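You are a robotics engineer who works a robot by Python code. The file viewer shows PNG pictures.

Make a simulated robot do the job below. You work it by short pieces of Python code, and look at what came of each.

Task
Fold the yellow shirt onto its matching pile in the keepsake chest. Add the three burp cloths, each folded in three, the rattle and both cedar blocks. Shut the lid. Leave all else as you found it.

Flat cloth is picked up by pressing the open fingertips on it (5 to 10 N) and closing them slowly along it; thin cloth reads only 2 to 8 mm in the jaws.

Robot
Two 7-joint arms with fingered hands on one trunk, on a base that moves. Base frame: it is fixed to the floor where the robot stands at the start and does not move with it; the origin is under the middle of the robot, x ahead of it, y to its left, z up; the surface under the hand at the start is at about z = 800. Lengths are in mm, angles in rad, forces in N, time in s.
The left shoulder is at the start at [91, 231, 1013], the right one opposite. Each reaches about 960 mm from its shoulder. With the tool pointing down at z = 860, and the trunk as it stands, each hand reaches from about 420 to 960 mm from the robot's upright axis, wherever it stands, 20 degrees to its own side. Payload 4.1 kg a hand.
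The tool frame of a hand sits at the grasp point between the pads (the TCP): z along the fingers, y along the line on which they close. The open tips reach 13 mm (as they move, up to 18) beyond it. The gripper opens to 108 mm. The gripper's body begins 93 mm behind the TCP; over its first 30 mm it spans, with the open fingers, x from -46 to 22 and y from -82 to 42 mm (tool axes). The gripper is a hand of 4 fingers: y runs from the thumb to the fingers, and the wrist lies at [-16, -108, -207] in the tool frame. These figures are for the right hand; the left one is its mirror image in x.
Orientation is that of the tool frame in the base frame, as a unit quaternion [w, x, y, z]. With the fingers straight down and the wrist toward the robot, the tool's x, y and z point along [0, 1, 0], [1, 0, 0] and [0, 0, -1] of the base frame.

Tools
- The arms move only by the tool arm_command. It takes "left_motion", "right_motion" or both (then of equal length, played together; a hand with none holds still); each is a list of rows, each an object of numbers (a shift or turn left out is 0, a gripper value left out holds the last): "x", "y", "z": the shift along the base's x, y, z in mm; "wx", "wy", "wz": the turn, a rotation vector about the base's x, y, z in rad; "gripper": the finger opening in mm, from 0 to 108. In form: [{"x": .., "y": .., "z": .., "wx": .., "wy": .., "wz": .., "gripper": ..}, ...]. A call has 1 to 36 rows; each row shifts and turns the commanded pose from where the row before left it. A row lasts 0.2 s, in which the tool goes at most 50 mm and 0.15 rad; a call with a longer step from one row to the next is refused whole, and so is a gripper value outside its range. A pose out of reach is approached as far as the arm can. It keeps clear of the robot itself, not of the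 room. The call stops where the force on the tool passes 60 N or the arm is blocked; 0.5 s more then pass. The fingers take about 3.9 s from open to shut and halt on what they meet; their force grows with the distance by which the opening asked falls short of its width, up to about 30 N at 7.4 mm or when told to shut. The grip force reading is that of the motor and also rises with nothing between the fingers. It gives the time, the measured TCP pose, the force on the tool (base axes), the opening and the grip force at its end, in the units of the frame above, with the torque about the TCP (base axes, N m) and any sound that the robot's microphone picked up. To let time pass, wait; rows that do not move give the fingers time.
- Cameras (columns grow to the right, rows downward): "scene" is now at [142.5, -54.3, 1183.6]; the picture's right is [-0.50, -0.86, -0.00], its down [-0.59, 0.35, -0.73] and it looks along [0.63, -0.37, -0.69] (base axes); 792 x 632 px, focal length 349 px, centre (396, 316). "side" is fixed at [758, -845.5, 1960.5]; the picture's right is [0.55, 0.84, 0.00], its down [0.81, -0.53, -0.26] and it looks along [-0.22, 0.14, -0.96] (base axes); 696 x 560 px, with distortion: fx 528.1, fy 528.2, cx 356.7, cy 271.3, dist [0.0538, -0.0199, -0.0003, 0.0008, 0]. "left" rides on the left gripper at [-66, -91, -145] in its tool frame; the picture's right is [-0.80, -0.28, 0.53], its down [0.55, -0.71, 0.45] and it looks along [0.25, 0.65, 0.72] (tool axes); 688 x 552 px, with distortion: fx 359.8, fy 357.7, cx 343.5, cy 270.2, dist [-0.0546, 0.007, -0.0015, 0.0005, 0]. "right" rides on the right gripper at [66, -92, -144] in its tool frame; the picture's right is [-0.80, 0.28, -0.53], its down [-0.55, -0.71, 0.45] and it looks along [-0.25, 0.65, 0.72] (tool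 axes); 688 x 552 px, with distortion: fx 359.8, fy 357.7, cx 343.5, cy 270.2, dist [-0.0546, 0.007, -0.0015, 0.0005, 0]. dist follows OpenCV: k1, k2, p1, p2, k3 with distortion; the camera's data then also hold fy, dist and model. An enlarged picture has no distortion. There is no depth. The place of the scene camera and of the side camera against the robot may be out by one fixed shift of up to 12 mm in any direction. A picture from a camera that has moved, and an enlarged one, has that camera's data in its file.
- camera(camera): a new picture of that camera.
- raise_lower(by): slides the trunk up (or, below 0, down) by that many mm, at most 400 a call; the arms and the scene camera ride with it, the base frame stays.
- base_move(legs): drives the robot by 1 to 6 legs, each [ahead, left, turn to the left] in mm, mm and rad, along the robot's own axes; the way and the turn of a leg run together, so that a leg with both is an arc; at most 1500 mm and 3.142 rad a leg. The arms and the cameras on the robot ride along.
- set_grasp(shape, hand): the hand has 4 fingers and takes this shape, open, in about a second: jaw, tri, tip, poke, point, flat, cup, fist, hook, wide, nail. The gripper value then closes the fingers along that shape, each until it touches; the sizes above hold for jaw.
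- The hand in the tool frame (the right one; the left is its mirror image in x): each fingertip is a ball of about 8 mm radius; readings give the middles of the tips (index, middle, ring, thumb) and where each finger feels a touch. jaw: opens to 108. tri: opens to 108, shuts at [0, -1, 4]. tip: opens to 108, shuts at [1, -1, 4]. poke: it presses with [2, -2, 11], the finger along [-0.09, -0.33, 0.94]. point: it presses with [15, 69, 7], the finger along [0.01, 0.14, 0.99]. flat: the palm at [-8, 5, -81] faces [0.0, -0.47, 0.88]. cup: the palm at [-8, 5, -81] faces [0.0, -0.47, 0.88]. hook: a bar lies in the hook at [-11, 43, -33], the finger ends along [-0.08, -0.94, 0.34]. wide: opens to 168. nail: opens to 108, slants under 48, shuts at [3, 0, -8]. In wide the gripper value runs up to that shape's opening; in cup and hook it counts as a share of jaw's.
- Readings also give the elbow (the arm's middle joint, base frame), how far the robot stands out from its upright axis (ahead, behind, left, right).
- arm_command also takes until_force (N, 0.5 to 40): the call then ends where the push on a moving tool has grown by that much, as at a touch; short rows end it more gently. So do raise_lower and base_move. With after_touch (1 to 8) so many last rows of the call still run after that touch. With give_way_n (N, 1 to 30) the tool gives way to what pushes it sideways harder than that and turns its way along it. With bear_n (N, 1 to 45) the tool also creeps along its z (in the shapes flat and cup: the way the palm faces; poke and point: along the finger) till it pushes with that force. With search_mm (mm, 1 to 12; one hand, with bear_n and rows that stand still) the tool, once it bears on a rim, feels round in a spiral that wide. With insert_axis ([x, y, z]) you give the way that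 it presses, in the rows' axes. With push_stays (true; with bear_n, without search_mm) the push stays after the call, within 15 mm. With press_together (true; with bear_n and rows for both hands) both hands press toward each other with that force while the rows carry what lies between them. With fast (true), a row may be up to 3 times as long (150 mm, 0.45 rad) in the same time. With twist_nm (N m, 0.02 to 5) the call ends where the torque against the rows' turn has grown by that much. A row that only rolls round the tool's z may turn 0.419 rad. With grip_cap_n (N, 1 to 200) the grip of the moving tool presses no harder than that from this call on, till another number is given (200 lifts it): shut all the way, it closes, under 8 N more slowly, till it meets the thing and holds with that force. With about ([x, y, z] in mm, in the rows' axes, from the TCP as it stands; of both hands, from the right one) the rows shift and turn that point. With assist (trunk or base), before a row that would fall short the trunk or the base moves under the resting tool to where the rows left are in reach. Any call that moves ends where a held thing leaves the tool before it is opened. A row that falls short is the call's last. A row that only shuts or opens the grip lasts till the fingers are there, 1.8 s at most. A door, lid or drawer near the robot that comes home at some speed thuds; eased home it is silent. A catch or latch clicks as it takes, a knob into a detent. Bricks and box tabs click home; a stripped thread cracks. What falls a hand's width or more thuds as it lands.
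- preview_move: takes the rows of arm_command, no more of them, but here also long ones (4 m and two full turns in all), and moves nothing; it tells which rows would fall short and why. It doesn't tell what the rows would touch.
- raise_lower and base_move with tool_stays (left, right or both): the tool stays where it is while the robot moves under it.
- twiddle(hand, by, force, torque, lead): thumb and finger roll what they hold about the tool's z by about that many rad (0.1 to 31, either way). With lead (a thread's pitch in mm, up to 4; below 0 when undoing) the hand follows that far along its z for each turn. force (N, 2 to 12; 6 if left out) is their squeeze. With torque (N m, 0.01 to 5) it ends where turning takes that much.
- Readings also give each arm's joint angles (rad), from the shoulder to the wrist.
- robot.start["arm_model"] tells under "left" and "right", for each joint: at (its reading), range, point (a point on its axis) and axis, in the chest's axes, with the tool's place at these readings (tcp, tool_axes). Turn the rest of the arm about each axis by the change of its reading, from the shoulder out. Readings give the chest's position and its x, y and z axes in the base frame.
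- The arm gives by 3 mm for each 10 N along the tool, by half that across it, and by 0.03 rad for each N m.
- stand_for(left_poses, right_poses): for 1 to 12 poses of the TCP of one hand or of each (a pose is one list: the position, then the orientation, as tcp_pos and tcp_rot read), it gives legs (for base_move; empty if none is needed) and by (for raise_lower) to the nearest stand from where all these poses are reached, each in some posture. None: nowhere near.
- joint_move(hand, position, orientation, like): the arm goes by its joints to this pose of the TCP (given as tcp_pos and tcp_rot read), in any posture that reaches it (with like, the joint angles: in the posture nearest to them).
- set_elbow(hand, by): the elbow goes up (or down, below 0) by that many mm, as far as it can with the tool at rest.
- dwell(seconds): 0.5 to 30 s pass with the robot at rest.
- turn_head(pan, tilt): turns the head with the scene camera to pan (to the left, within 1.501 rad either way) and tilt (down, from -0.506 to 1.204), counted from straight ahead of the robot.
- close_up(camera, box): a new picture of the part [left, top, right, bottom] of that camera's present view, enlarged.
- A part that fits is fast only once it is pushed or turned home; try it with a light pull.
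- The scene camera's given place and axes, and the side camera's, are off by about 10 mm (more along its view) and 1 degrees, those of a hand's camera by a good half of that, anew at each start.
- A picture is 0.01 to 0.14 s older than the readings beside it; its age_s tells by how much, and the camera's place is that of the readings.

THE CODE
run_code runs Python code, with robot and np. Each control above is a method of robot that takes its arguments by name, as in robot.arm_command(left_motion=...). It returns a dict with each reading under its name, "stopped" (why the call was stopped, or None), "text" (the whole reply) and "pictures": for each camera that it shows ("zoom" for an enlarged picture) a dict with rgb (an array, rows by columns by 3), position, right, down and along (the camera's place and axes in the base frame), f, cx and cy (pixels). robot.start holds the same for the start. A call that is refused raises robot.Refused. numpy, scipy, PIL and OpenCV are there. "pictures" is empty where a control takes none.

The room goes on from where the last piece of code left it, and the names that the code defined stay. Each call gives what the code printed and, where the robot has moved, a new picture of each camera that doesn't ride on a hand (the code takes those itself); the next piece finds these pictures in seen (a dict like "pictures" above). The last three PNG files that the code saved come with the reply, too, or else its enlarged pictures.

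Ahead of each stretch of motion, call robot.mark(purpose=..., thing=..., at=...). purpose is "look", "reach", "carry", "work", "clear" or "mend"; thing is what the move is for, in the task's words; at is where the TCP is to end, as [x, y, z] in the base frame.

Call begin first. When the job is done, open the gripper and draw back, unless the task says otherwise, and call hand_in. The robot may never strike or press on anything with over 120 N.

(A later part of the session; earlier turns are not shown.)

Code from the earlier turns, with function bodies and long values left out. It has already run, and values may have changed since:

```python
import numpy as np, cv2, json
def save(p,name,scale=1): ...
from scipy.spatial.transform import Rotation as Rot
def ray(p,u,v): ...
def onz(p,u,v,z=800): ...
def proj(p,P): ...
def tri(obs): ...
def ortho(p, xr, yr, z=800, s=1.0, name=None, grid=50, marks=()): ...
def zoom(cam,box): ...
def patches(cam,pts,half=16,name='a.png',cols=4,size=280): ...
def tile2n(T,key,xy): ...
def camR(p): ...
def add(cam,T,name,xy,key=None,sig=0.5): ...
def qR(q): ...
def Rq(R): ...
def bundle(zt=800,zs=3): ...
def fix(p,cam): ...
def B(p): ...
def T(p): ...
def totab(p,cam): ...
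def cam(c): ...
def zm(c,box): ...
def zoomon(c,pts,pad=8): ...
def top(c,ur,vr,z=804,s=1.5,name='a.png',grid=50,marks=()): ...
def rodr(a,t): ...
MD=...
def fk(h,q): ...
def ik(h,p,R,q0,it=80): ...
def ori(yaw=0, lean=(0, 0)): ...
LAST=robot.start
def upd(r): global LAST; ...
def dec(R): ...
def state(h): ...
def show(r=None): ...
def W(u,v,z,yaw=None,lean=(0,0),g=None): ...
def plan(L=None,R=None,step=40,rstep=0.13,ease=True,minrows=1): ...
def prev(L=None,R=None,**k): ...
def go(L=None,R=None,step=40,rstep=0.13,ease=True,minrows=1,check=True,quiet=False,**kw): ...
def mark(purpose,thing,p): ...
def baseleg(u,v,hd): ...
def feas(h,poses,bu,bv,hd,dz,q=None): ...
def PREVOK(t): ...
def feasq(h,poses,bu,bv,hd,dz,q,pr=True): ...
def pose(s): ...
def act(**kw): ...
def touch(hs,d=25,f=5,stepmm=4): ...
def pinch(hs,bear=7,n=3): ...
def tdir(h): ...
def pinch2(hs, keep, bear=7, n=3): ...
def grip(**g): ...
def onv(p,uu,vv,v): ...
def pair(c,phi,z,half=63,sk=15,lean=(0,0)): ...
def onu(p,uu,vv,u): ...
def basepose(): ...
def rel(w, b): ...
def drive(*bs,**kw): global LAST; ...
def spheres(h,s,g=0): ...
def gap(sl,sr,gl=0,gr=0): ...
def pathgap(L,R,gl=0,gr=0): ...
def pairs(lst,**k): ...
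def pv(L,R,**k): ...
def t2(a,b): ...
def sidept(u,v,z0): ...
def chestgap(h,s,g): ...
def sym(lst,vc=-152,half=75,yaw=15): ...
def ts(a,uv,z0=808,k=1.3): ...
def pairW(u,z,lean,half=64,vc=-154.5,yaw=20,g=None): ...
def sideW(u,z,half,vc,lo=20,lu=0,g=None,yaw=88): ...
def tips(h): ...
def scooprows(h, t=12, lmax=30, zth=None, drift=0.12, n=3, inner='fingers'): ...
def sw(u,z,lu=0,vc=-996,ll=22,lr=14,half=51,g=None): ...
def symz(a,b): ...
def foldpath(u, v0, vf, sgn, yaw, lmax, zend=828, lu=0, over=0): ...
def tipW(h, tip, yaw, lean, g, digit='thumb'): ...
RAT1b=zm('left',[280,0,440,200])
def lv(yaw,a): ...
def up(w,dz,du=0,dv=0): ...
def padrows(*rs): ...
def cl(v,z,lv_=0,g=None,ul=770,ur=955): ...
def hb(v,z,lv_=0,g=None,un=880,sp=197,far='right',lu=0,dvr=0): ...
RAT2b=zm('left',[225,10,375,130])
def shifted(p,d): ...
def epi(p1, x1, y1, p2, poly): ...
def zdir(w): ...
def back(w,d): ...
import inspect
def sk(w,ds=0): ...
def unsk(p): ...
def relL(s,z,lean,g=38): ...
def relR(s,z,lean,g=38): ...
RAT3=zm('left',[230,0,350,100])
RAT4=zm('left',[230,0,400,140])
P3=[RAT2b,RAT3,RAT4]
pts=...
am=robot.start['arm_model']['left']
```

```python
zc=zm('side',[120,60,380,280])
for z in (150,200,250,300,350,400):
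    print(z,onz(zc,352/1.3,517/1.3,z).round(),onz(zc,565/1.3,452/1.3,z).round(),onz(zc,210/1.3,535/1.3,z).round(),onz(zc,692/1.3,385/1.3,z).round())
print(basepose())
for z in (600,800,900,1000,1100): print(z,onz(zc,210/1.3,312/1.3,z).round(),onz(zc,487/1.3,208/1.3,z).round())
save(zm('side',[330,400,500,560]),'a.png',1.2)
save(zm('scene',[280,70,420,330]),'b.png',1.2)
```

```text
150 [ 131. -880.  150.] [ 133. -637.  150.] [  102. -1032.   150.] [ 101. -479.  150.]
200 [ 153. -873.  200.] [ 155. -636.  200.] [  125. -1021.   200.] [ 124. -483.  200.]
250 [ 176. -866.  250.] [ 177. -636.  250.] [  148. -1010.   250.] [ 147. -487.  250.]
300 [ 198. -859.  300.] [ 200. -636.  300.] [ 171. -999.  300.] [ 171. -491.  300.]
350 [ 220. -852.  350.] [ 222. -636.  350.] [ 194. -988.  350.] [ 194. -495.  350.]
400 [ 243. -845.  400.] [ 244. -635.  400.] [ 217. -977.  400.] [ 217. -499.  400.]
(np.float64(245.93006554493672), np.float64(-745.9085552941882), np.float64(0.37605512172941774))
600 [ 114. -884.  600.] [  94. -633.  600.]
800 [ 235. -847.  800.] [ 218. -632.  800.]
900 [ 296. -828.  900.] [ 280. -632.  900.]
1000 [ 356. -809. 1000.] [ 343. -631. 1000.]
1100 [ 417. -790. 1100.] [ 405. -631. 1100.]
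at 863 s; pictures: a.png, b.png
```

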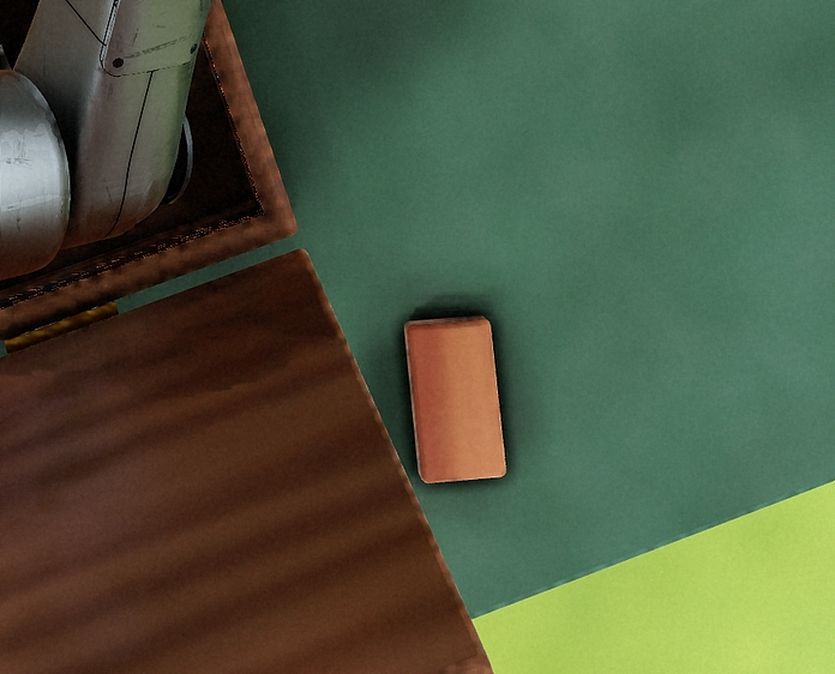

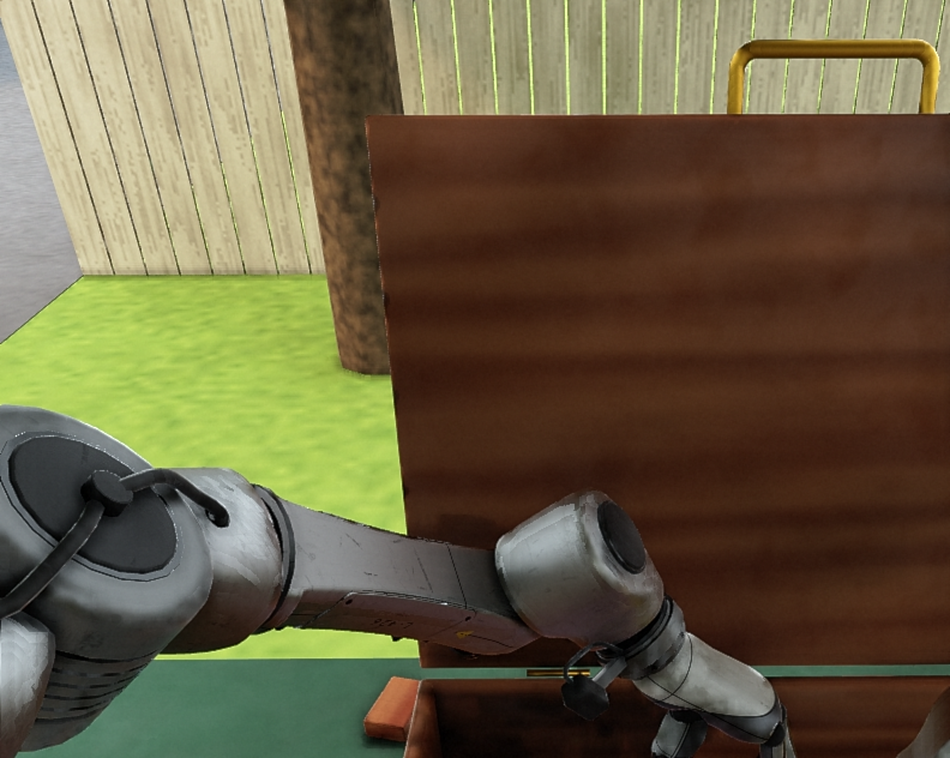

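```python
from scipy.optimize import least_squares, minimize
def boxd(P,lo,hi): return np.linalg.norm(np.maximum(np.maximum(np.array(lo)-P,P-np.array(hi)),0),axis=-1)
def liddist(P,ang=102):
    a=np.radians(ang);q=P-np.array([1043,0,938.]);t=-q[...,0]*np.cos(a)+q[...,2]*np.sin(a);n=q[...,0]*np.sin(a)+q[...,2]*np.cos(a)
    return np.sqrt(np.maximum(np.maximum(-t-4,t-378),0)**2+np.maximum(np.maximum(-n,n-15),0)**2+np.maximum(np.maximum(-1180-P[...,1],P[...,1]+603),0)**2)
def walld(P): return np.min([boxd(P,(658,-1180,800),(670,-603,933)),boxd(P,(1023,-1180,800),(1035,-603,933)),boxd(P,(658,-615,800),(1035,-603,933)),boxd(P,(658,-1180,800),(1035,-1168,933))],0)
def handsph(h,p,Rm,g):
    P=[]
    for x in (9,-10,-28): P+=[(x,8+g/2,4,9),(x,20+g*.42,-22,11),(x,32+g*.25,-52,12),(x,30,-90,14)]
    P+=[(-10,0,-110,34),(-12,-40,-135,36),(-14,-70,-165,42),(-16,-108,-207,58),(0,-8-g/2,3,9),(0,-26-g*.38,-22,12),(0,-48-g*.15,-58,16),(-5,-55,-100,22),(66,-92,-144,22),(42,-95,-170,12)]
    P=np.array(P,float)
    if h=='left': P[:,0]*=-1
    return p+P[:,:3]@Rm.T,P[:,3]
def world(h,q,b):
    Rb=Rot.from_euler('z',np.radians(b[2])).as_matrix();x,Rx,P,A=fk(h,q);o=np.array([b[0]+6*np.cos(np.radians(b[2])),b[1]+6*np.sin(np.radians(b[2])),b[3]])
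    return Rb@x+o,Rb@Rx,P@Rb.T+o,A@Rb.T
def armsph(P):
    o=[];r=[]
    for t in np.linspace(0,1,6): o.append(P[1]*(1-t)+P[3]*t);r.append(68)
    for t in np.linspace(0,1,4)[1:]: o.append(P[3]*(1-t)+P[4]*t);r.append(58)
    for t in np.linspace(0,1,8)[1:]: o.append(P[4]*(1-t)+P[5]*t);r.append(50)
    o.append(P[6]);r.append(58)
    return np.array(o),np.array(r,float)
def clear(h,q,b,g,ang=102):
    x,Rx,P,A=world(h,q,b);a,ra=armsph(P);s,rs=handsph(h,x,Rx,g)
    return dict(armlid=(liddist(a,ang)-ra).min(),armwall=(walld(a)-ra).min(),armtab=(a[:,2]-800-ra).min(),handlid=(liddist(s,ang)-rs).min(),handwall=(walld(s)-rs).min(),handtab=(s[:,2]-800-rs).min())
q=np.array(LAST['left_joint angles']);b=(*basepose(),LAST['chest position'][2])
x,Rx,P,A=world('left',q,b);print(x,state('left'),P.round(),T(LAST['left_elbow']));print(clear('left',q,b,32))
def rori(th,phi,roll):
    # tool z points along -v, pitched down by th; fingers toward -u; phi turns about the vertical, roll about v (body leans to +u)
    t=np.radians(th);z=np.array([0,-np.cos(t),-np.sin(t)]);y=np.array([-1.,0,0]);Rm=np.c_[np.cross(y,z),y,z]
    return Rot.from_euler('z',np.radians(phi)).as_matrix()@Rot.from_euler('y',np.radians(roll)).as_matrix()@Rm
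def ikw(h,p,Rm,b,q0,ez=None):
    lo,hi=MD[h]['rng'].T
    def res(q):
        x,Rx,P,A=world(h,q,b);e=[*(x-p),*(300*Rot.from_matrix(Rx@Rm.T).as_rotvec())]
        e+=[0.1*(P[3,2]-ez)] if ez is not None else list(2*(q-q0))
        return e
    r=least_squares(res,np.clip(q0,lo+.04,hi-.04),bounds=(lo+.03,hi-.03));return r.x,np.linalg.norm(r.fun[:6])
G=np.array([1089,-840,819.])
lo,hi=MD['left']['rng'].T
for th,phi in ((35,-9),(45,-9),(55,-9)):
  for b in ((420,-480,-30,1100),(420,-540,-30,1100),(420,-600,-30,1100),(420,-540,-30,1000),(420,-540,-30,1228)):
    for ez in (1000,1080,1160):
        best=None
        for q0 in ([1.3,.5,-1.5,.9,-1,.8,1.5],[1.3,.5,-1.5,.9,1,-.8,0],[1.3,.5,-1.5,.9,0,.8,0]):
            qq,e=ikw('left',G,rori(th,phi,0),b,np.array(q0),ez)
            if e<3 and (best is None or np.min(np.minimum(qq-lo,hi-qq))>best[1]): best=(qq,np.min(np.minimum(qq-lo,hi-qq)))
        if best: 
            c=clear('left',best[0],b,46);print(th,phi,b,ez,best[0].round(2),world('left',best[0],b)[2][3].round(),[round(v) for v in c.values()])
```

```text
[ 943.20338627 -827.63668493  876.63657046] [ 945.79411191 -830.06719479  870.1         -89.08109664    0.24905224   -1.81589783] [[ 318. -578. 1228.]
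 [ 339. -510. 1248.]
 [ 454. -507. 1246.]
 [ 722. -523. 1218.]
 [ 815. -561. 1174.]
 [ 957. -725. 1086.]
 [ 957. -757. 1042.]] [ 721.87839582 -525.10550525 1217.        ]
{'armlid': np.float64(47.21359226335633), 'armwall': np.float64(68.90001718662711), 'armtab': np.float64(183.6725113264506), 'handlid': np.float64(57.44598496879132), 'handwall': np.float64(39.23366448543845), 'handtab': np.float64(62.9449706984318)}
35 -9 (420, -480, -30, 1100) 1000 [ 1.23  0.2  -0.09  0.46  1.45 -1.8  -2.77] [ 934. -516. 1011.] [-40, 5, 68, 25, 2, 0]
35 -9 (420, -480, -30, 1100) 1080 [ 1.35  0.21 -0.34  0.22  1.68 -1.74 -2.9 ] [ 934. -533. 1053.] [-45, 30, 68, 24, 2, 1]
35 -9 (420, -540, -30, 1100) 1000 [ 1.18  0.52 -1.31  0.51 -0.54  1.58  0.04] [ 973. -479. 1000.] [7, 35, 68, 25, 3, 0]
35 -9 (420, -540, -30, 1100) 1080 [ 1.45  0.56 -2.26  0.74  0.34  1.44 -0.25] [ 987. -489. 1080.] [-3, 66, 68, 25, 3, 0]
35 -9 (420, -540, -30, 1100) 1160 [ 1.4   0.59 -1.51  0.74  2.83 -1.44 -2.94] [ 987. -488. 1081.] [-17, 77, 68, 25, 3, 1]
35 -9 (420, -600, -30, 1100) 1000 [ 1.11  0.7  -1.26  0.76 -0.57  1.53  0.07] [ 985. -466. 1000.] [16, 44, 68, 25, 3, 0]
35 -9 (420, -600, -30, 1100) 1080 [ 1.37  0.75 -2.    0.9   0.06  1.39 -0.2 ] [1000. -477. 1080.] [8, 72, 68, 25, 3, 0]
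35 -9 (420, -600, -30, 1100) 1160 [ 1.58  0.66 -2.54  1.01  0.54  1.41 -0.46] [ 995. -522. 1137.] [-24, 88, 68, 25, 3, 1]
35 -9 (420, -540, -30, 1000) 1000 [ 1.43  0.69 -1.74  0.79 -0.11  1.47  0.05] [ 997. -451. 1000.] [23, 56, 68, 25, 3, 0]
35 -9 (420, -540, -30, 1000) 1080 [ 1.71  0.62 -2.49  0.95  0.55  1.46 -0.27] [ 983. -491. 1080.] [-7, 65, 68, 25, 3, 0]
35 -9 (420, -540, -30, 1000) 1160 [ 1.73  0.61 -2.54  0.97  0.59  1.46 -0.29] [ 981. -495. 1087.] [-11, 66, 68, 24, 2, 1]
45 -9 (420, -540, -30, 1100) 1000 [ 1.15  0.48 -0.67  0.87  1.96 -1.67 -2.49] [ 971. -485. 1000.] [-27, 24, 88, 16, 2, 1]
45 -9 (420, -540, -30, 1100) 1080 [ 1.46  0.53 -2.17  0.65  0.14  1.47 -0.04] [ 983. -502. 1080.] [-18, 72, 88, 16, 2, 1]
45 -9 (420, -540, -30, 1100) 1160 [ 1.57  0.49 -2.54  0.76  0.49  1.46 -0.19] [ 978. -521. 1114.] [-37, 86, 88, 15, 1, 1]
45 -9 (420, -600, -30, 1100) 1000 [ 1.08  0.66 -0.76  1.1   2.1  -1.61 -2.47] [ 985. -472. 1000.] [-16, 34, 88, 16, 2, 1]
45 -9 (420, -600, -30, 1100) 1080 [ 1.37  0.73 -1.88  0.84 -0.16  1.42  0.02] [ 999. -488. 1080.] [-3, 77, 88, 16, 2, 1]
45 -9 (420, -600, -30, 1100) 1160 [ 1.62  0.64 -2.54  0.98  0.42  1.39 -0.28] [ 991. -535. 1149.] [-40, 87, 88, 16, 2, 1]
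45 -9 (420, -540, -30, 1000) 1000 [ 1.44  0.63 -1.64  0.68 -0.32  1.56  0.24] [ 992. -475. 1000.] [7, 43, 88, 16, 2, 1]
45 -9 (420, -540, -30, 1000) 1080 [ 1.71  0.59 -2.44  0.85  0.39  1.49 -0.07] [ 980. -503. 1080.] [-24, 72, 88, 16, 2, 1]
45 -9 (420, -540, -30, 1000) 1160 [ 1.75  0.57 -2.54  0.89  0.48  1.49 -0.11] [ 976. -509. 1091.] [-30, 76, 88, 15, 1, 1]
55 -9 (420, -540, -30, 1100) 1000 [ 1.17  0.37 -0.52  0.82  1.7  -1.82 -2.37] [ 958. -521. 1000.] [-50, 11, 104, 9, 0, 2]
55 -9 (420, -540, -30, 1100) 1080 [ 1.4   0.5  -1.29  0.72  2.39 -1.56 -2.55] [ 977. -519. 1080.] [-50, 80, 104, 9, 0, 2]
55 -9 (420, -540, -30, 1100) 1160 [ 1.58  0.44 -2.54  0.64  0.37  1.51  0.  ] [ 970. -539. 1111.] [-50, 84, 104, 8, -1, 2]
55 -9 (420, -600, -30, 1100) 1000 [ 1.1   0.6  -0.71  1.08  1.95 -1.72 -2.31] [ 982. -498. 1000.] [-41, 23, 104, 9, 0, 2]
55 -9 (420, -600, -30, 1100) 1080 [ 1.39  0.68 -1.81  0.76 -0.35  1.49  0.21] [ 996. -509. 1080.] [-21, 75, 104, 9, 0, 2]
55 -9 (420, -600, -30, 1100) 1160 [ 1.65  0.6  -2.54  0.92  0.31  1.41 -0.09] [ 986. -552. 1154.] [-52, 86, 104, 9, 0, 2]
55 -9 (420, -540, -30, 1000) 1000 [ 1.46  0.54 -1.56  0.53 -0.51  1.69  0.38] [ 982. -510. 1000.] [-19, 25, 104, 9, 0, 2]
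55 -9 (420, -540, -30, 1000) 1080 [ 1.74  0.52 -2.51  0.74  0.34  1.56  0.08] [ 970. -529. 1080.] [-47, 72, 104, 9, 0, 2]
55 -9 (420, -540, -30, 1000) 1160 [ 1.67  0.56 -1.7   0.74  2.83 -1.56 -2.59] [ 973. -524. 1077.] [-50, 85, 104, 9, -1, 2]
at 863 s; pictures: none, as the robot has not moved
```

```python
def armsph2(P,A):
    o=[];r=[];P5=P[4]+A[4]*((P[5]-P[4])@A[4])
    for t in np.linspace(0,1,6): o.append(P[1]*(1-t)+P[3]*t);r.append(64)
    for t in np.linspace(0,1,4)[1:]: o.append(P[3]*(1-t)+P[4]*t);r.append(54)
    for t in np.linspace(0,1,12)[1:]: o.append(P[4]*(1-t)+P5*t);r.append(42)
    o+=[P5,(P5+P[5])/2,P[5],P[6]];r+=[48,52,54,48]
    return np.array(o),np.array(r,float)
def clear(h,q,b,g,ang=102):
    x,Rx,P,A=world(h,q,b);a,ra=armsph2(P,A);s,rs=handsph(h,x,Rx,g)
    return dict(armlid=(liddist(a,ang)-ra).min(),armwall=(walld(a)-ra).min(),armtab=(a[:,2]-800-ra).min(),handlid=(liddist(s,ang)-rs).min(),handwall=(walld(s)-rs).min(),handtab=(s[:,2]-800-rs).min())
# check the model against the picture
from PIL import Image,ImageDraw
def overlay(p,h,name,scale=1.5):
    q=np.array(LAST[h+'_joint angles']);b=(*basepose(),LAST['chest position'][2]);x,Rx,P,A=world(h,q,b);a,ra=armsph2(P,A)
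    s=state(h);s_,rs=handsph(h,s[:3],ori(s[3],s[4:]),LAST[h+'_grip_width']);a=np.r_[a+(s[:3]-x),s_];ra=np.r_[ra,rs]
    im=Image.fromarray(p['rgb']).resize((int(p['rgb'].shape[1]*scale),int(p['rgb'].shape[0]*scale)));d=ImageDraw.Draw(im)
    for c,r in zip(a,ra):
        uv=proj(p,c)*scale;rr=r*p['f']/((c-p['position'])@p['along'])*scale
        if rr>0: d.ellipse([uv[0]-rr,uv[1]-rr,uv[0]+rr,uv[1]+rr],outline=(255,255,0))
    im.save(name)
overlay(cam('side'),'left','a.png');overlay(cam('scene'),'left','b.png',1.3)
for th,phi in ((25,-9),(32,-9),(32,0)):
  for b in ((420,-620,-30,1020),(420,-700,-30,1020),(420,-780,-30,1020),(420,-700,-30,1120),(390,-680,-45,1020),(440,-720,-15,1020)):
    o=[]
    for ez in (930,980,1030,1080,1130):
        qq,e=ikw('left',G+[0,0,3],rori(th,phi,0),b,np.array([1.3,.7,-1.7,.9,-.2,1.4,0]),ez)
        c=clear('left',qq,b,46);o.append((round(world('left',qq,b)[2][3,2]),round(c['armlid']),round(min(c['armwall'],c['armtab']))) if e<3 else None)
    print(th,phi,b,o,qq.round(2),[round(v) for v in c.values()][3:])
```

```text
25 -9 (420, -620, -30, 1020) [(930, 58, 16), (980, 56, 18), (1030, 48, 23), (1080, 29, 30), (1108, 6, 36)] [ 1.69  0.79 -2.54  1.18  0.59  1.46 -0.57] [33, 4, 1]
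25 -9 (420, -700, -30, 1020) [(930, 51, 16), (980, 48, 18), (1030, 42, 23), (1080, 27, 29), (1120, -2, 38)] [ 1.69  0.96 -2.54  1.28  0.46  1.48 -0.62] [33, 4, 1]
25 -9 (420, -780, -30, 1020) [(930, 37, 6), (980, 34, 19), (1030, 28, 23), (1080, 15, 30), (1123, -14, 39)] [ 1.67  1.12 -2.54  1.33  0.34  1.53 -0.65] [33, 5, 1]
25 -9 (420, -700, -30, 1120) [(930, 24, 16), (980, 31, 19), (1030, 34, 23), (1080, 27, 29), (1130, -2, 39)] [ 1.42  0.9  -2.35  1.12  0.38  1.45 -0.64] [33, 5, 1]
25 -9 (390, -680, -45, 1020) [(930, 48, 16), (980, 45, 19), (1030, 39, 23), (1080, 25, 29), (1121, -2, 37)] [ 1.62  1.3  -2.54  1.33  0.38  1.48 -0.61] [33, 5, 1]
25 -9 (440, -720, -15, 1020) [(930, 37, 16), (980, 35, 19), (1030, 27, 24), (1080, 6, 32), (1101, -11, 36)] [ 1.72  0.61 -2.54  1.1   0.55  1.57 -0.59] [33, 4, 1]
32 -9 (420, -620, -30, 1020) [(930, 47, 39), (980, 49, 40), (1030, 43, 44), (1080, 27, 50), (1119, -1, 57)] [ 1.72  0.79 -2.54  1.17  0.52  1.43 -0.45] [25, 4, 3]
32 -9 (420, -700, -30, 1020) [(930, 41, 39), (980, 43, 41), (1030, 37, 44), (1080, 24, 49), (1130, -7, 58)] [ 1.72  0.97 -2.52  1.28  0.38  1.44 -0.49] [25, 4, 3]
32 -9 (420, -780, -30, 1020) [(930, 27, 4), (980, 29, 24), (1030, 24, 36), (1080, 12, 48), (1130, -14, 53)] [ 1.69  1.14 -2.48  1.33  0.23  1.48 -0.5 ] [25, 4, 3]
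32 -9 (420, -700, -30, 1120) [(930, 11, 5), (980, 25, 34), (1030, 29, 44), (1080, 24, 49), (1130, 3, 57)] [ 1.4   0.93 -2.22  1.11  0.19  1.39 -0.45] [25, 4, 3]
32 -9 (390, -680, -45, 1020) [(930, 39, 26), (980, 40, 35), (1030, 34, 43), (1080, 22, 48), (1130, -6, 53)] [ 1.66  1.31 -2.52  1.32  0.29  1.44 -0.48] [25, 4, 3]
32 -9 (440, -720, -15, 1020) [(930, 25, 26), (980, 28, 40), (1030, 22, 45), (1080, 5, 51), (1114, -19, 58)] [ 1.75  0.6  -2.54  1.1   0.48  1.54 -0.48] [25, 3, 3]
32 0 (420, -620, -30, 1020) [(930, 56, 38), (980, 55, 39), (1030, 49, 42), (1080, 37, 47), (1130, 15, 55)] [ 1.73  0.89 -2.44  1.34  0.51  1.21 -0.4 ] [19, -2, 3]
32 0 (420, -700, -30, 1020) [(930, 48, 38), (980, 47, 39), (1030, 42, 42), (1080, 32, 47), (1130, 12, 54)] [ 1.69  1.08 -2.39  1.42  0.34  1.23 -0.4 ] [19, -2, 3]
32 0 (420, -780, -30, 1020) [(930, 34, 12), (980, 33, 24), (1030, 29, 36), (1080, 19, 47), (1130, 2, 52)] [ 1.66  1.24 -2.39  1.46  0.22  1.3  -0.41] [19, -1, 3]
32 0 (420, -700, -30, 1120) [(930, 27, 32), (980, 34, 40), (1030, 36, 42), (1080, 32, 46), (1130, 20, 53)] [ 1.35  1.04 -2.08  1.27  0.16  1.19 -0.37] [19, -2, 3]
32 0 (390, -680, -45, 1020) [(930, 44, 30), (980, 43, 39), (1030, 39, 42), (1080, 28, 46), (1130, 11, 53)] [ 1.63  1.42 -2.42  1.46  0.28  1.24 -0.4 ] [19, -2, 3]
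32 0 (440, -720, -15, 1020) [(930, 38, 38), (980, 37, 40), (1030, 32, 43), (1080, 20, 48), (1130, -4, 55)] [ 1.77  0.7  -2.47  1.28  0.5   1.33 -0.44] [19, -2, 3]
at 863 s; pictures: a.png, b.png
```

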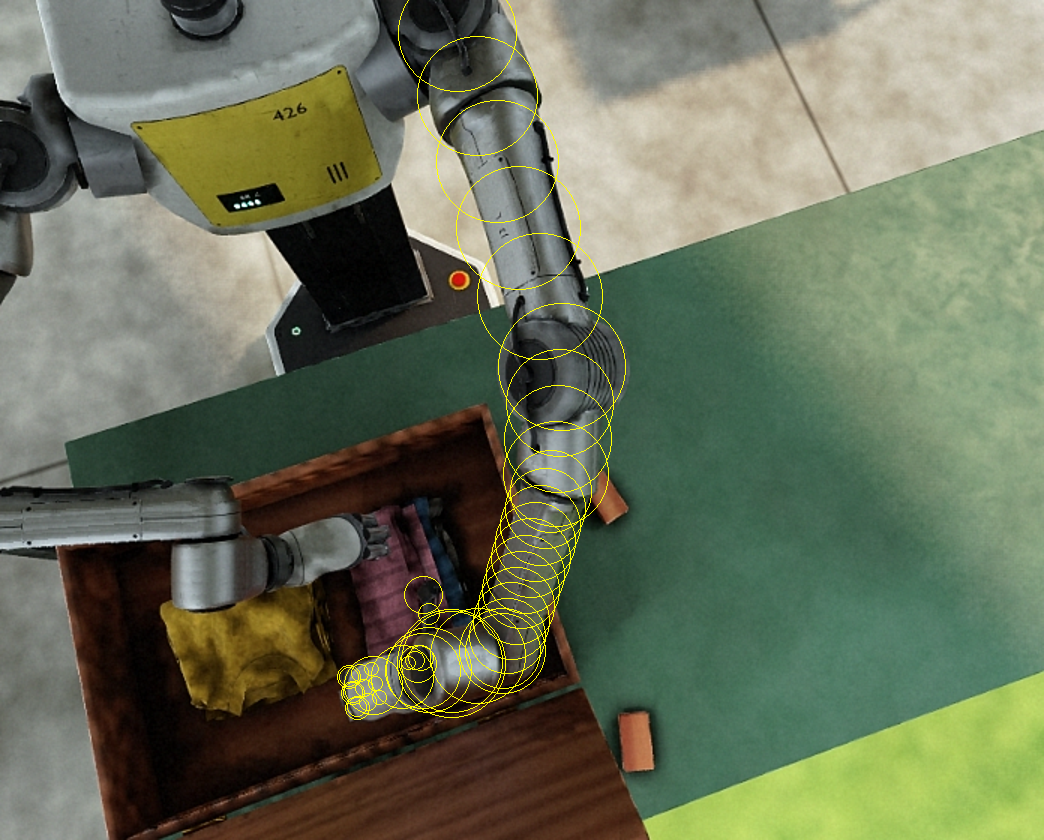

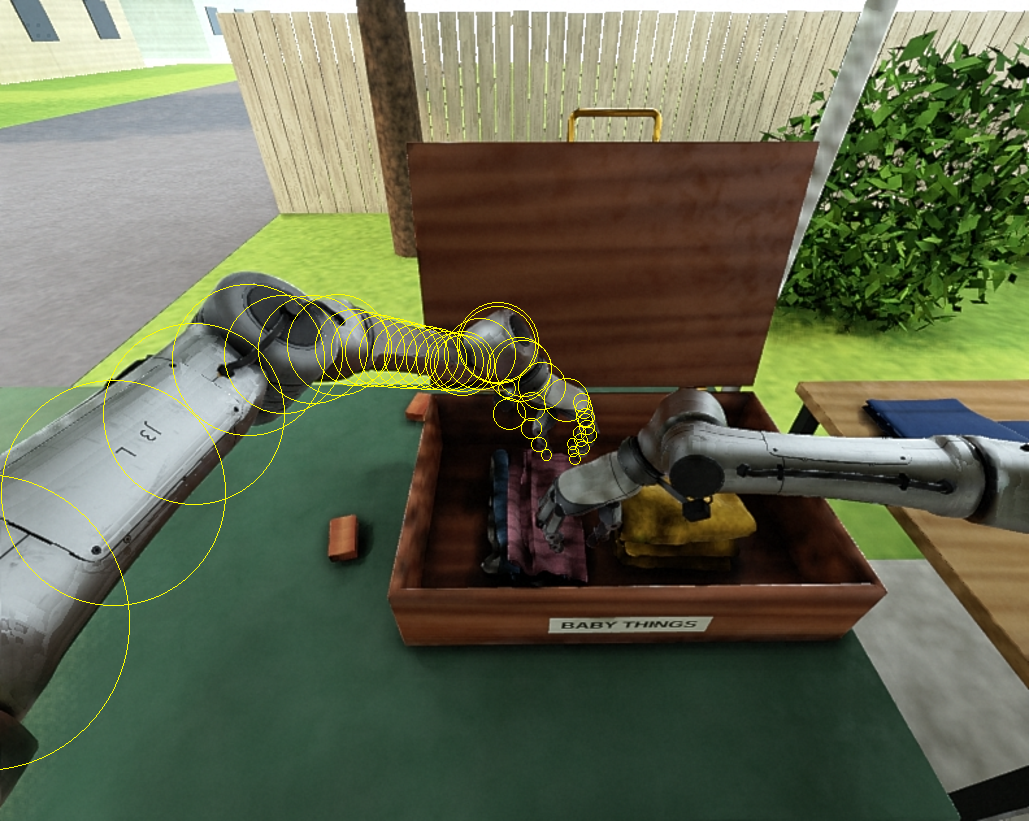

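```python
for z in (950,1000,1050,1100,1150): print(z,onz(zc,102/1.3,300/1.3,z).round(),onz(zc,464/1.3,196/1.3,z).round(),'|',onz(zc,115/1.3,320/1.3,z).round(),onz(zc,480/1.3,207/1.3,z).round())
for th,phi in ((35,-5),):
  for b in ((420,-580,-30,1100),(420,-620,-30,1100),(420,-660,-30,1100),(420,-620,-30,1150),(420,-660,-30,1150),(420,-680,-30,1228),(410,-620,-38,1100),(400,-600,-45,1100)):
    o=[]
    for ez in (980,1030,1080,1130,1170):
        qq,e=ikw('left',G+[0,0,1],rori(th,phi,0),b,np.array([1.3,.7,-1.7,.9,-.2,1.4,0]),ez)
        c=clear('left',qq,b,46);o.append((round(world('left',qq,b)[2][3,2]),round(c['armlid']),round(qq[2],1)) if e<3 else None)
    print(th,phi,b,o,qq.round(2),[round(v) for v in c.values()][3:])
```

```text
950 [ 296. -881.  950.] [ 298. -643.  950.] | [ 312. -877.  950.] [ 309. -636.  950.]
1000 [ 328. -869. 1000.] [ 330. -643. 1000.] | [ 343. -865. 1000.] [ 341. -635. 1000.]
1050 [ 359. -857. 1050.] [ 362. -642. 1050.] | [ 374. -852. 1050.] [ 372. -635. 1050.]
1100 [ 391. -844. 1100.] [ 393. -641. 1100.] | [ 405. -840. 1100.] [ 403. -635. 1100.]
1150 [ 423. -832. 1150.] [ 425. -640. 1150.] | [ 436. -828. 1150.] [ 434. -634. 1150.]
35 -5 (420, -580, -30, 1100) [(980, 36, np.float64(-1.1)), (1030, 39, np.float64(-1.5)), (1080, 30, np.float64(-2.0)), (1130, 7, np.float64(-2.4)), (1144, -4, np.float64(-2.5))] [ 1.6   0.65 -2.54  1.06  0.6   1.33 -0.44] [22, 1, 2]
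35 -5 (420, -620, -30, 1100) [(980, 37, np.float64(-1.1)), (1030, 40, np.float64(-1.5)), (1080, 32, np.float64(-1.9)), (1130, 12, np.float64(-2.3)), (1156, -7, np.float64(-2.5))] [ 1.61  0.74 -2.54  1.15  0.55  1.32 -0.48] [22, 1, 1]
35 -5 (420, -660, -30, 1100) [(980, 35, np.float64(-1.0)), (1030, 38, np.float64(-1.4)), (1080, 31, np.float64(-1.8)), (1130, 14, np.float64(-2.2)), (1164, -11, np.float64(-2.5))] [ 1.62  0.82 -2.54  1.22  0.49  1.31 -0.51] [22, 1, 1]
35 -5 (420, -620, -30, 1150) [(980, 19, np.float64(-0.8)), (1030, 30, np.float64(-1.3)), (1080, 27, np.float64(-1.8)), (1130, 12, np.float64(-2.2)), (1164, -14, np.float64(-2.5))] [ 1.52  0.68 -2.54  1.06  0.57  1.32 -0.52] [22, 1, 1]
35 -5 (420, -660, -30, 1150) [(980, 20, np.float64(-0.8)), (1030, 29, np.float64(-1.3)), (1080, 26, np.float64(-1.7)), (1130, 13, np.float64(-2.1)), (1170, -14, np.float64(-2.5))] [ 1.5   0.78 -2.49  1.13  0.48  1.31 -0.54] [22, 1, 1]
35 -5 (420, -680, -30, 1228) [(983, -37, np.float64(0.3)), (1030, -2, np.float64(-0.8)), (1080, 8, np.float64(-1.4)), (1130, 2, np.float64(-1.9)), (1170, -19, np.float64(-2.4))] [ 1.29  0.74 -2.36  0.93  0.38  1.34 -0.55] [22, 1, 1]
35 -5 (410, -620, -38, 1100) [(980, 43, np.float64(-0.9)), (1030, 44, np.float64(-1.4)), (1080, 37, np.float64(-1.8)), (1130, 21, np.float64(-2.2)), (1168, -7, np.float64(-2.5))] [ 1.59  0.95 -2.54  1.26  0.5   1.28 -0.51] [22, 1, 1]
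35 -5 (400, -600, -45, 1100) [(980, 45, np.float64(-0.8)), (1030, 46, np.float64(-1.2)), (1080, 39, np.float64(-1.7)), (1130, 23, np.float64(-2.1)), (1170, -5, np.float64(-2.5))] [ 1.56  1.09 -2.53  1.29  0.48  1.26 -0.52] [22, 1, 1]
at 863 s; pictures: none, as the robot has not moved
```

```python
def RW(u,v,z,th,phi,g=None,roll=0):
    y,l=dec(rori(th,phi,roll));y=-180+phi+((y+180-phi+180)%360-180);return W(u,v,z,y,tuple(l),g)
def rel(w,b0,b1):
    # the waypoint that, riding with the robot from stand b0 to stand b1, becomes w
    s=w['s'].copy();a=np.radians(b0[2]-b1[2]);Rm=np.array([[np.cos(a),-np.sin(a)],[np.sin(a),np.cos(a)]])
    s[:2]=np.array(b0[:2])+Rm@(s[:2]-b1[:2]);s[2]+=b0[3]-b1[3];s[3]+=b0[2]-b1[2];s[4:6]=Rm@s[4:6];return dict(s=s,g=w['g'])
b0=(*basepose(),LAST['chest position'][2]);S2=(400,-610,-40,1106)
pre=RW(1105,-535,885,42,12,48);print(pre,rel(pre,b0,S2))
Lp=[W(940,-826,1000,-89,(0,0)),W(860,-600,1050,-100,(-8,14),g=48),rel(pre,b0,S2)]
Rp=[W(765,-838,1000,90,(0,0)),W(745,-900,1090,55,(-6,0)),W(715,-975,1140,10,(-15,0))]
print(pv(Lp,Rp),pathgap(Lp,Rp,32,32))
def chain(h,ws,b,q,g=46,ez=None):
    for w in ws:
        s=w['s'];q,e=ikw(h,s[:3],ori(s[3],s[4:]),b,q,ez);c=clear(h,q,b,g)
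        print('  ',s.round(),'e',round(e,1),q.round(2),'elb',world(h,q,b)[2][3].round(),[round(v) for v in c.values()])
    return q
q1=chain('left',Lp,b0,np.array(LAST['left_joint angles']))
qr=chain('right',Rp,b0,np.array(LAST['right_joint angles']),32)
ins=[RW(1110,-620,868,38,4),RW(1105,-700,855,36,-3),RW(1096,-780,838,35,-5),RW(1089,-840,820,35,-5)]
chain('left',[pre]+ins,S2,q1)
# the drive, as one arc
leg=baseleg(*S2[:3]);print(leg)
for t in np.linspace(0,1,6):
    a=leg[2]*t;V=np.eye(2)*t if abs(a)<1e-6 else np.array([[np.sin(a),-(1-np.cos(a))],[1-np.cos(a),np.sin(a)]])/leg[2]
    h0=np.radians(b0[2]);d=np.array([[np.cos(h0),-np.sin(h0)],[np.sin(h0),np.cos(h0)]])@V@leg[:2];b=(b0[0]+d[0],b0[1]+d[1],b0[2]+np.degrees(a),b0[3])
    print(np.round(b),world('left',q1,b)[0].round(),[round(v) for v in clear('left',q1,b,48).values()],world('right',qr,b)[0].round(),[round(v) for v in clear('right',qr,b,32).values()])
print([round(v) for v in clear('right',qr,S2,32).values()],world('right',qr,S2)[2].round())
```

```text
{'s': array([1105.        , -535.        ,  885.        , -168.        ,   -9.97976116,   46.95108484]), 'g': 48} {'s': array([ 734.42036313, -232.07275548, 1006.7       , -127.62394488,  -38.01766004,   29.30285865]), 'g': 48}
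(21, 'right hand would fall short: row 12, 13, 14, 15, 16, 17, 18, 19, 20, 21 (row 12: joint 3, 4 at its end (1 is at the shoulder); short by 6.0 mm and 0.035 rad; another posture of the arm reaches the last pose; with assist the robot looks for a place from which the rows are in reach)') [(84, 20, 11), (85, 20, 11), (230, 2, 2)]
   [ 940. -826. 1000.  -89.    0.    0.] e 0.0 [ 1.74  0.44 -2.06  1.01 -0.2   0.78  1.81] elb [ 718. -499. 1307.] [72, 192, 315, 76, 74, 187]
   [ 860. -600. 1050. -100.   -8.   14.] e 0.0 [ 1.57  1.15 -1.85  1.6  -0.29  0.79  1.34] elb [ 612. -250. 1320.] [203, 235, 330, 173, 103, 232]
   [ 734. -232. 1007. -128.  -38.   29.] e 0.0 [ 1.18  1.75 -1.92  1.45 -0.1   1.33 -0.17] elb [ 399. -136. 1315.] [579, 391, 266, 454, 337, 188]
   [ 765. -838. 1000.   90.    0.    0.] e 0.0 [ 1.18  1.09 -1.13  2.2   1.68 -0.93 -0.28] elb [  615. -1247.  1224.] [255, 208, 315, 248, 98, 187]
   [ 745. -900. 1090.   55.   -6.    0.] e 6.0 [ 0.65  0.52 -0.1   2.48  1.14 -1.98  0.23] elb [  588. -1140.   993.] [347, 28, 129, 273, 158, 277]
   [ 715. -975. 1140.   10.  -15.    0.] e 87.5 [ 0.73  0.81 -0.14  2.48  0.94 -1.98  0.84] elb [  584. -1223.  1071.] [364, 98, 207, 252, 224, 336]
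   [1105. -535.  885. -168.  -10.   47.] e 0.0 [ 1.18  1.75 -1.92  1.45 -0.1   1.33 -0.17] elb [ 912. -245. 1193.] [160, 157, 144, 45, 51, 67]
   [1110. -620.  868. -176.   -4.   52.] e 0.0 [ 1.19  1.56 -1.89  1.36 -0.07  1.34 -0.23] elb [ 955. -298. 1163.] [103, 136, 115, 1, 18, 49]
   [1105. -700.  855. -183.    3.   54.] e 0.0 [ 1.22  1.37 -1.88  1.26 -0.07  1.37 -0.23] elb [ 985. -358. 1137.] [74, 108, 96, 7, 16, 36]
   [1096. -780.  838. -185.    5.   55.] e 0.0 [ 1.23  1.21 -1.87  1.19 -0.04  1.32 -0.21] elb [1001. -415. 1114.] [69, 99, 74, 9, 8, 19]
   [1089. -840.  820. -185.    5.   55.] e 0.0 [ 1.24  1.08 -1.86  1.11 -0.01  1.27 -0.18] elb [1006. -461. 1094.] [30, 77, 56, 22, 1, 1]
[100.96256315009073, 183.86462483845324, -0.7046951008408981]
[ 246. -746.    0. 1228.] [ 734. -232. 1007.] [579, 391, 266, 454, 336, 188] [ 789. -986. 1151.] [364, 98, 207, 252, 224, 336]
[ 268. -711.   -8. 1228.] [ 824. -270. 1007.] [492, 359, 266, 371, 300, 188] [  773. -1025.  1151.] [384, 127, 207, 272, 218, 336]
[ 296. -679.  -16. 1228.] [ 908. -321. 1007.] [403, 329, 266, 286, 253, 188] [  751. -1061.  1151.] [408, 161, 207, 295, 211, 336]
[ 327. -651.  -24. 1228.] [ 983. -383. 1007.] [315, 303, 266, 199, 198, 188] [  724. -1093.  1151.] [434, 198, 207, 320, 206, 336]
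[ 362. -628.  -32. 1228.] [1050. -455. 1007.] [230, 281, 266, 113, 140, 188] [  693. -1121.  1151.] [463, 236, 207, 350, 203, 336]
[ 400. -610.  -40. 1228.] [1105. -535. 1007.] [151, 251, 266, 31, 90, 188] [  658. -1145.  1151.] [494, 270, 207, 385, 204, 336]
[469, 204, 85, 360, 84, 215] [[  351.  -782.  1107.]
 [  315.  -846.  1112.]
 [  318.  -948.  1058.]
 [  348. -1192.   949.]
 [  418. -1160.  1028.]
 [  533. -1096.  1221.]
 [  567. -1114.  1182.]]
at 863 s; pictures: scene, side
```

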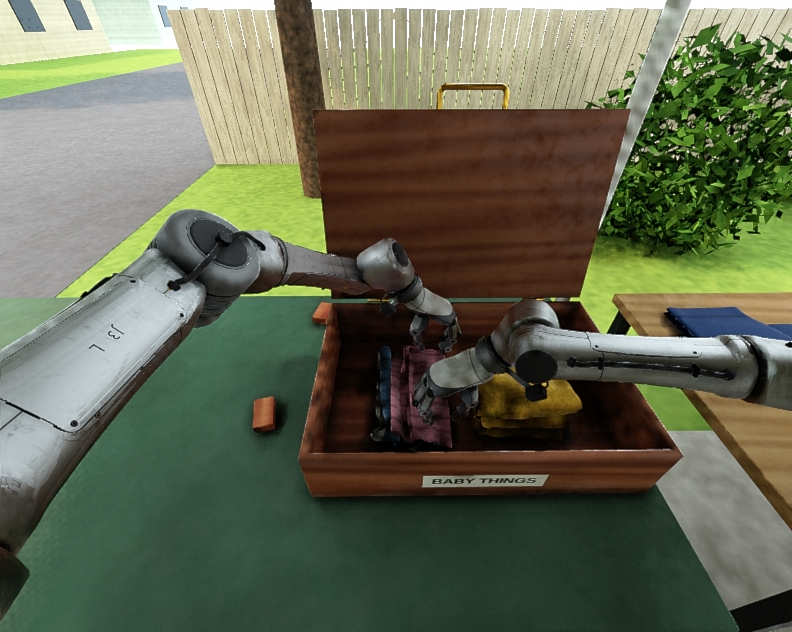

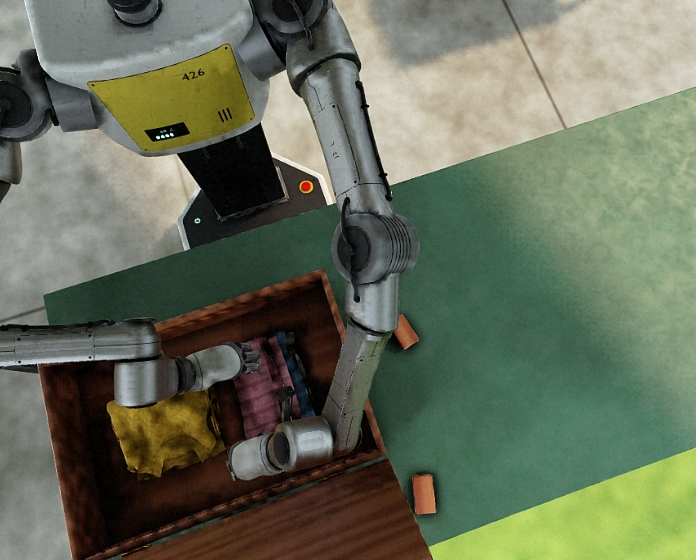

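```python
pre=RW(1130,-535,890,42,10,52)
Lp=[W(940,-826,1000,-89,(0,0)),W(860,-600,1050,-100,(-8,14),g=52),rel(pre,b0,S2)]
Rp=[W(767,-840,1000,90,(0,0)),W(785,-880,1085,90,(0,0)),W(800,-915,1125,90,(0,0))]
print(pv(Lp,Rp),pathgap(Lp,Rp,32,32))
q1=chain('left',Lp,b0,np.array(LAST['left_joint angles']))
qr=chain('right',Rp,b0,np.array(LAST['right_joint angles']),32)
print([round(v) for v in clear('right',qr,S2,32).values()],world('right',qr,S2)[0].round(),world('right',qr,S2)[2][3].round())
mark('reach','rattle',[1090,-840,820])
go(L=Lp,R=Rp,step=45)
print(LAST['left_joint angles'],LAST['right_joint angles'])
top('side',(650,1050),(-1180,-600),850,1.6,'a.png')
```

```text
(21, 'every row is in reach') [(84, 20, 11), (79, 2, 10), (194, 6, 10)]
   [ 940. -826. 1000.  -89.    0.    0.] e 0.0 [ 1.74  0.44 -2.06  1.01 -0.2   0.78  1.81] elb [ 718. -499. 1307.] [72, 192, 315, 76, 74, 187]
   [ 860. -600. 1050. -100.   -8.   14.] e 0.0 [ 1.57  1.15 -1.85  1.6  -0.29  0.79  1.34] elb [ 612. -250. 1320.] [203, 235, 330, 173, 103, 232]
   [ 753. -216. 1012. -130.  -37.   31.] e 0.0 [ 1.15  1.69 -1.87  1.31 -0.11  1.43 -0.17] elb [ 421. -138. 1302.] [581, 390, 271, 455, 354, 193]
   [ 767. -840. 1000.   90.    0.    0.] e 0.0 [ 1.18  1.09 -1.13  2.2   1.68 -0.93 -0.29] elb [  614. -1247.  1224.] [253, 208, 315, 246, 99, 187]
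   [ 785. -880. 1085.   90.    0.    0.] e 0.0 [ 1.27  1.19 -0.99  2.12  1.94 -1.07 -0.41] elb [  597. -1263.  1269.] [253, 287, 379, 246, 173, 272]
   [ 800. -915. 1125.   90.    0.    0.] e 0.0 [ 1.3   1.24 -0.93  2.03  2.07 -1.17 -0.51] elb [  584. -1272.  1287.] [247, 304, 380, 239, 215, 312]
[358, 185, 258, 288, 64, 190] [  713. -1098.  1003.] [  317. -1230.  1165.]
t 868.0 stopped: None
  left [ 753.3 -216.  1011.8 -129.8  -37.    31. ] F [-0.  -0.3 -0.2] w 49.9 gf 0.0 elbow [ 413. -137. 1296.]
  right [ 799.4 -914.  1124.5   89.9   -0.3    0.2] F [-2.1  1.3 -0.6] w 31.5 gf 0.0 elbow [  580. -1274.  1292.]
  base [ 245.9 -745.9] 0.4 chest z 1226.8
[1.012, 1.702, -1.689, 1.314, -0.141, 1.442, -0.145] [1.326, 1.258, -0.958, 2.049, 2.07, -1.155, -0.501]
at 868 s; pictures: scene, side, a.png
```

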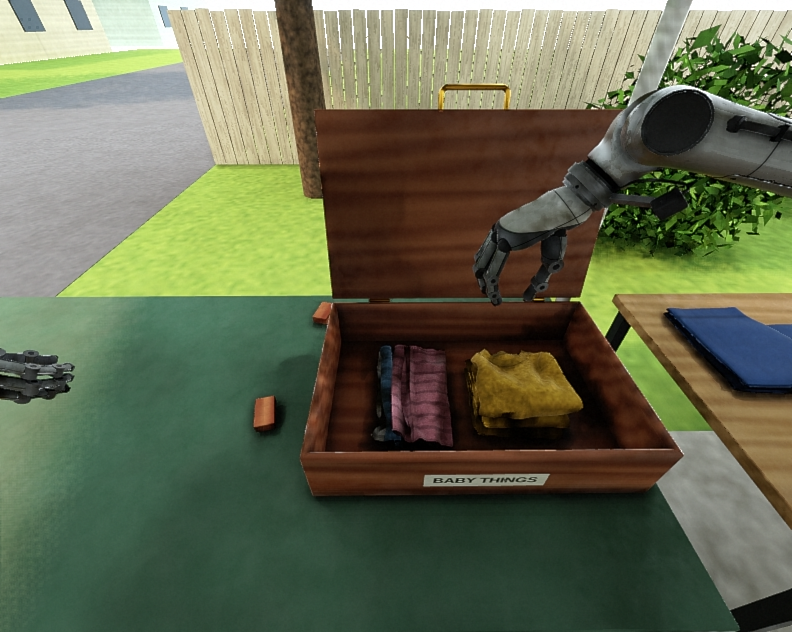

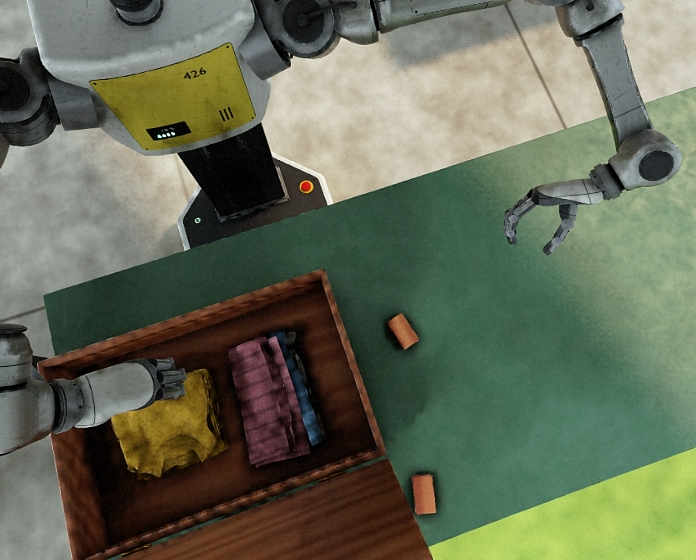

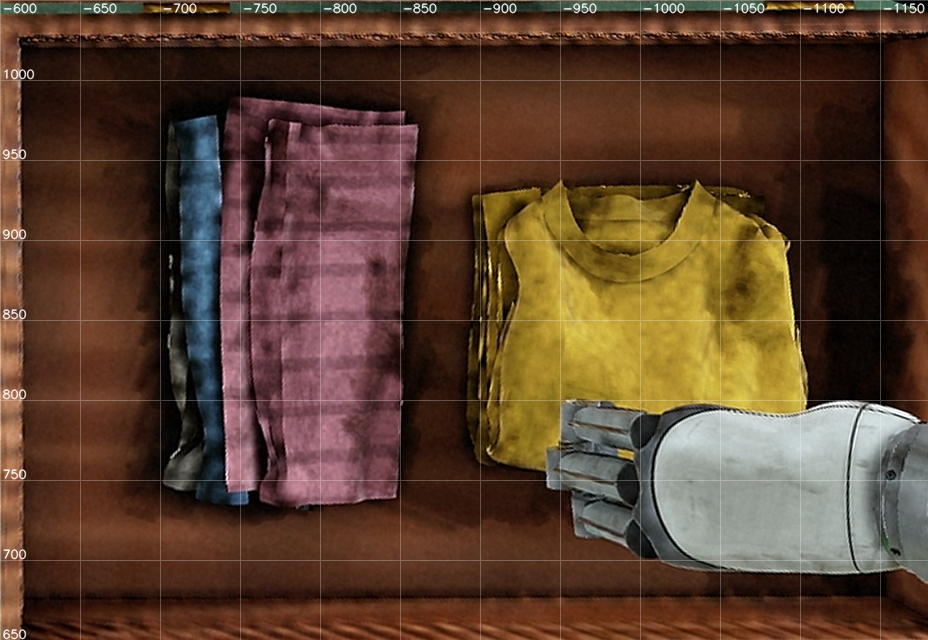

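```python
HS1=zm('scene',[420,70,530,130]);HF1=cam('scene');BK1=zm('side',[370,295,440,365]);BK2=zm('side',[390,460,460,530]);HD1=cam('side')
save(BK1,'a.png',1);save(BK2,'b.png',1)
drive(S2[:3])
r=upd(robot.raise_lower(by=-120));show(r)
b=(*basepose(),LAST['chest position'][2]);print(b,clear('left',np.array(LAST['left_joint angles']),b,50))
pL=cam('left');save(pL,'c.png',1.4)
```

```text
t 870.4 stopped: None
  left [1127.6 -529.7 1012.6 -170.    -8.2   47.6] F [-1.4 -1.2 -0.1] w 49.9 gf 0.2 elbow [ 919. -249. 1296.]
  right [  711.6 -1093.3  1124.7    49.7    -0.      0.4] F [ 0.5  0.3 -0.6] w 31.5 gf 0.1 elbow [  312. -1227.  1292.]
  base [ 405.  -612.1] -39.7 chest z 1226.8
t 872.5 stopped: None
  left [1127.9 -528.9  892.1 -170.    -8.4   47.6] F [-1.9 -0.3  0.2] w 49.9 gf 0.0 elbow [ 920. -249. 1176.]
  right [  712.7 -1092.7  1005.3    49.7    -0.      0.4] F [-0.9  0.4  1.6] w 31.5 gf 0.1 elbow [  313. -1228.  1172.]
  base [ 404.9 -612.1] -39.7 chest z 1109.7
(np.float64(404.8763898784626), np.float64(-612.0946323232895), np.float64(-39.730990537428205), 1109.7) {'armlid': np.float64(175.67994765955942), 'armwall': np.float64(157.63118420163437), 'armtab': np.float64(151.68682272089563), 'handlid': np.float64(58.403808308959555), 'handwall': np.float64(73.08487085422198), 'handtab': np.float64(76.45598568142384)}
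at 873 s; pictures: scene, side, a.png, b.png, c.png
```

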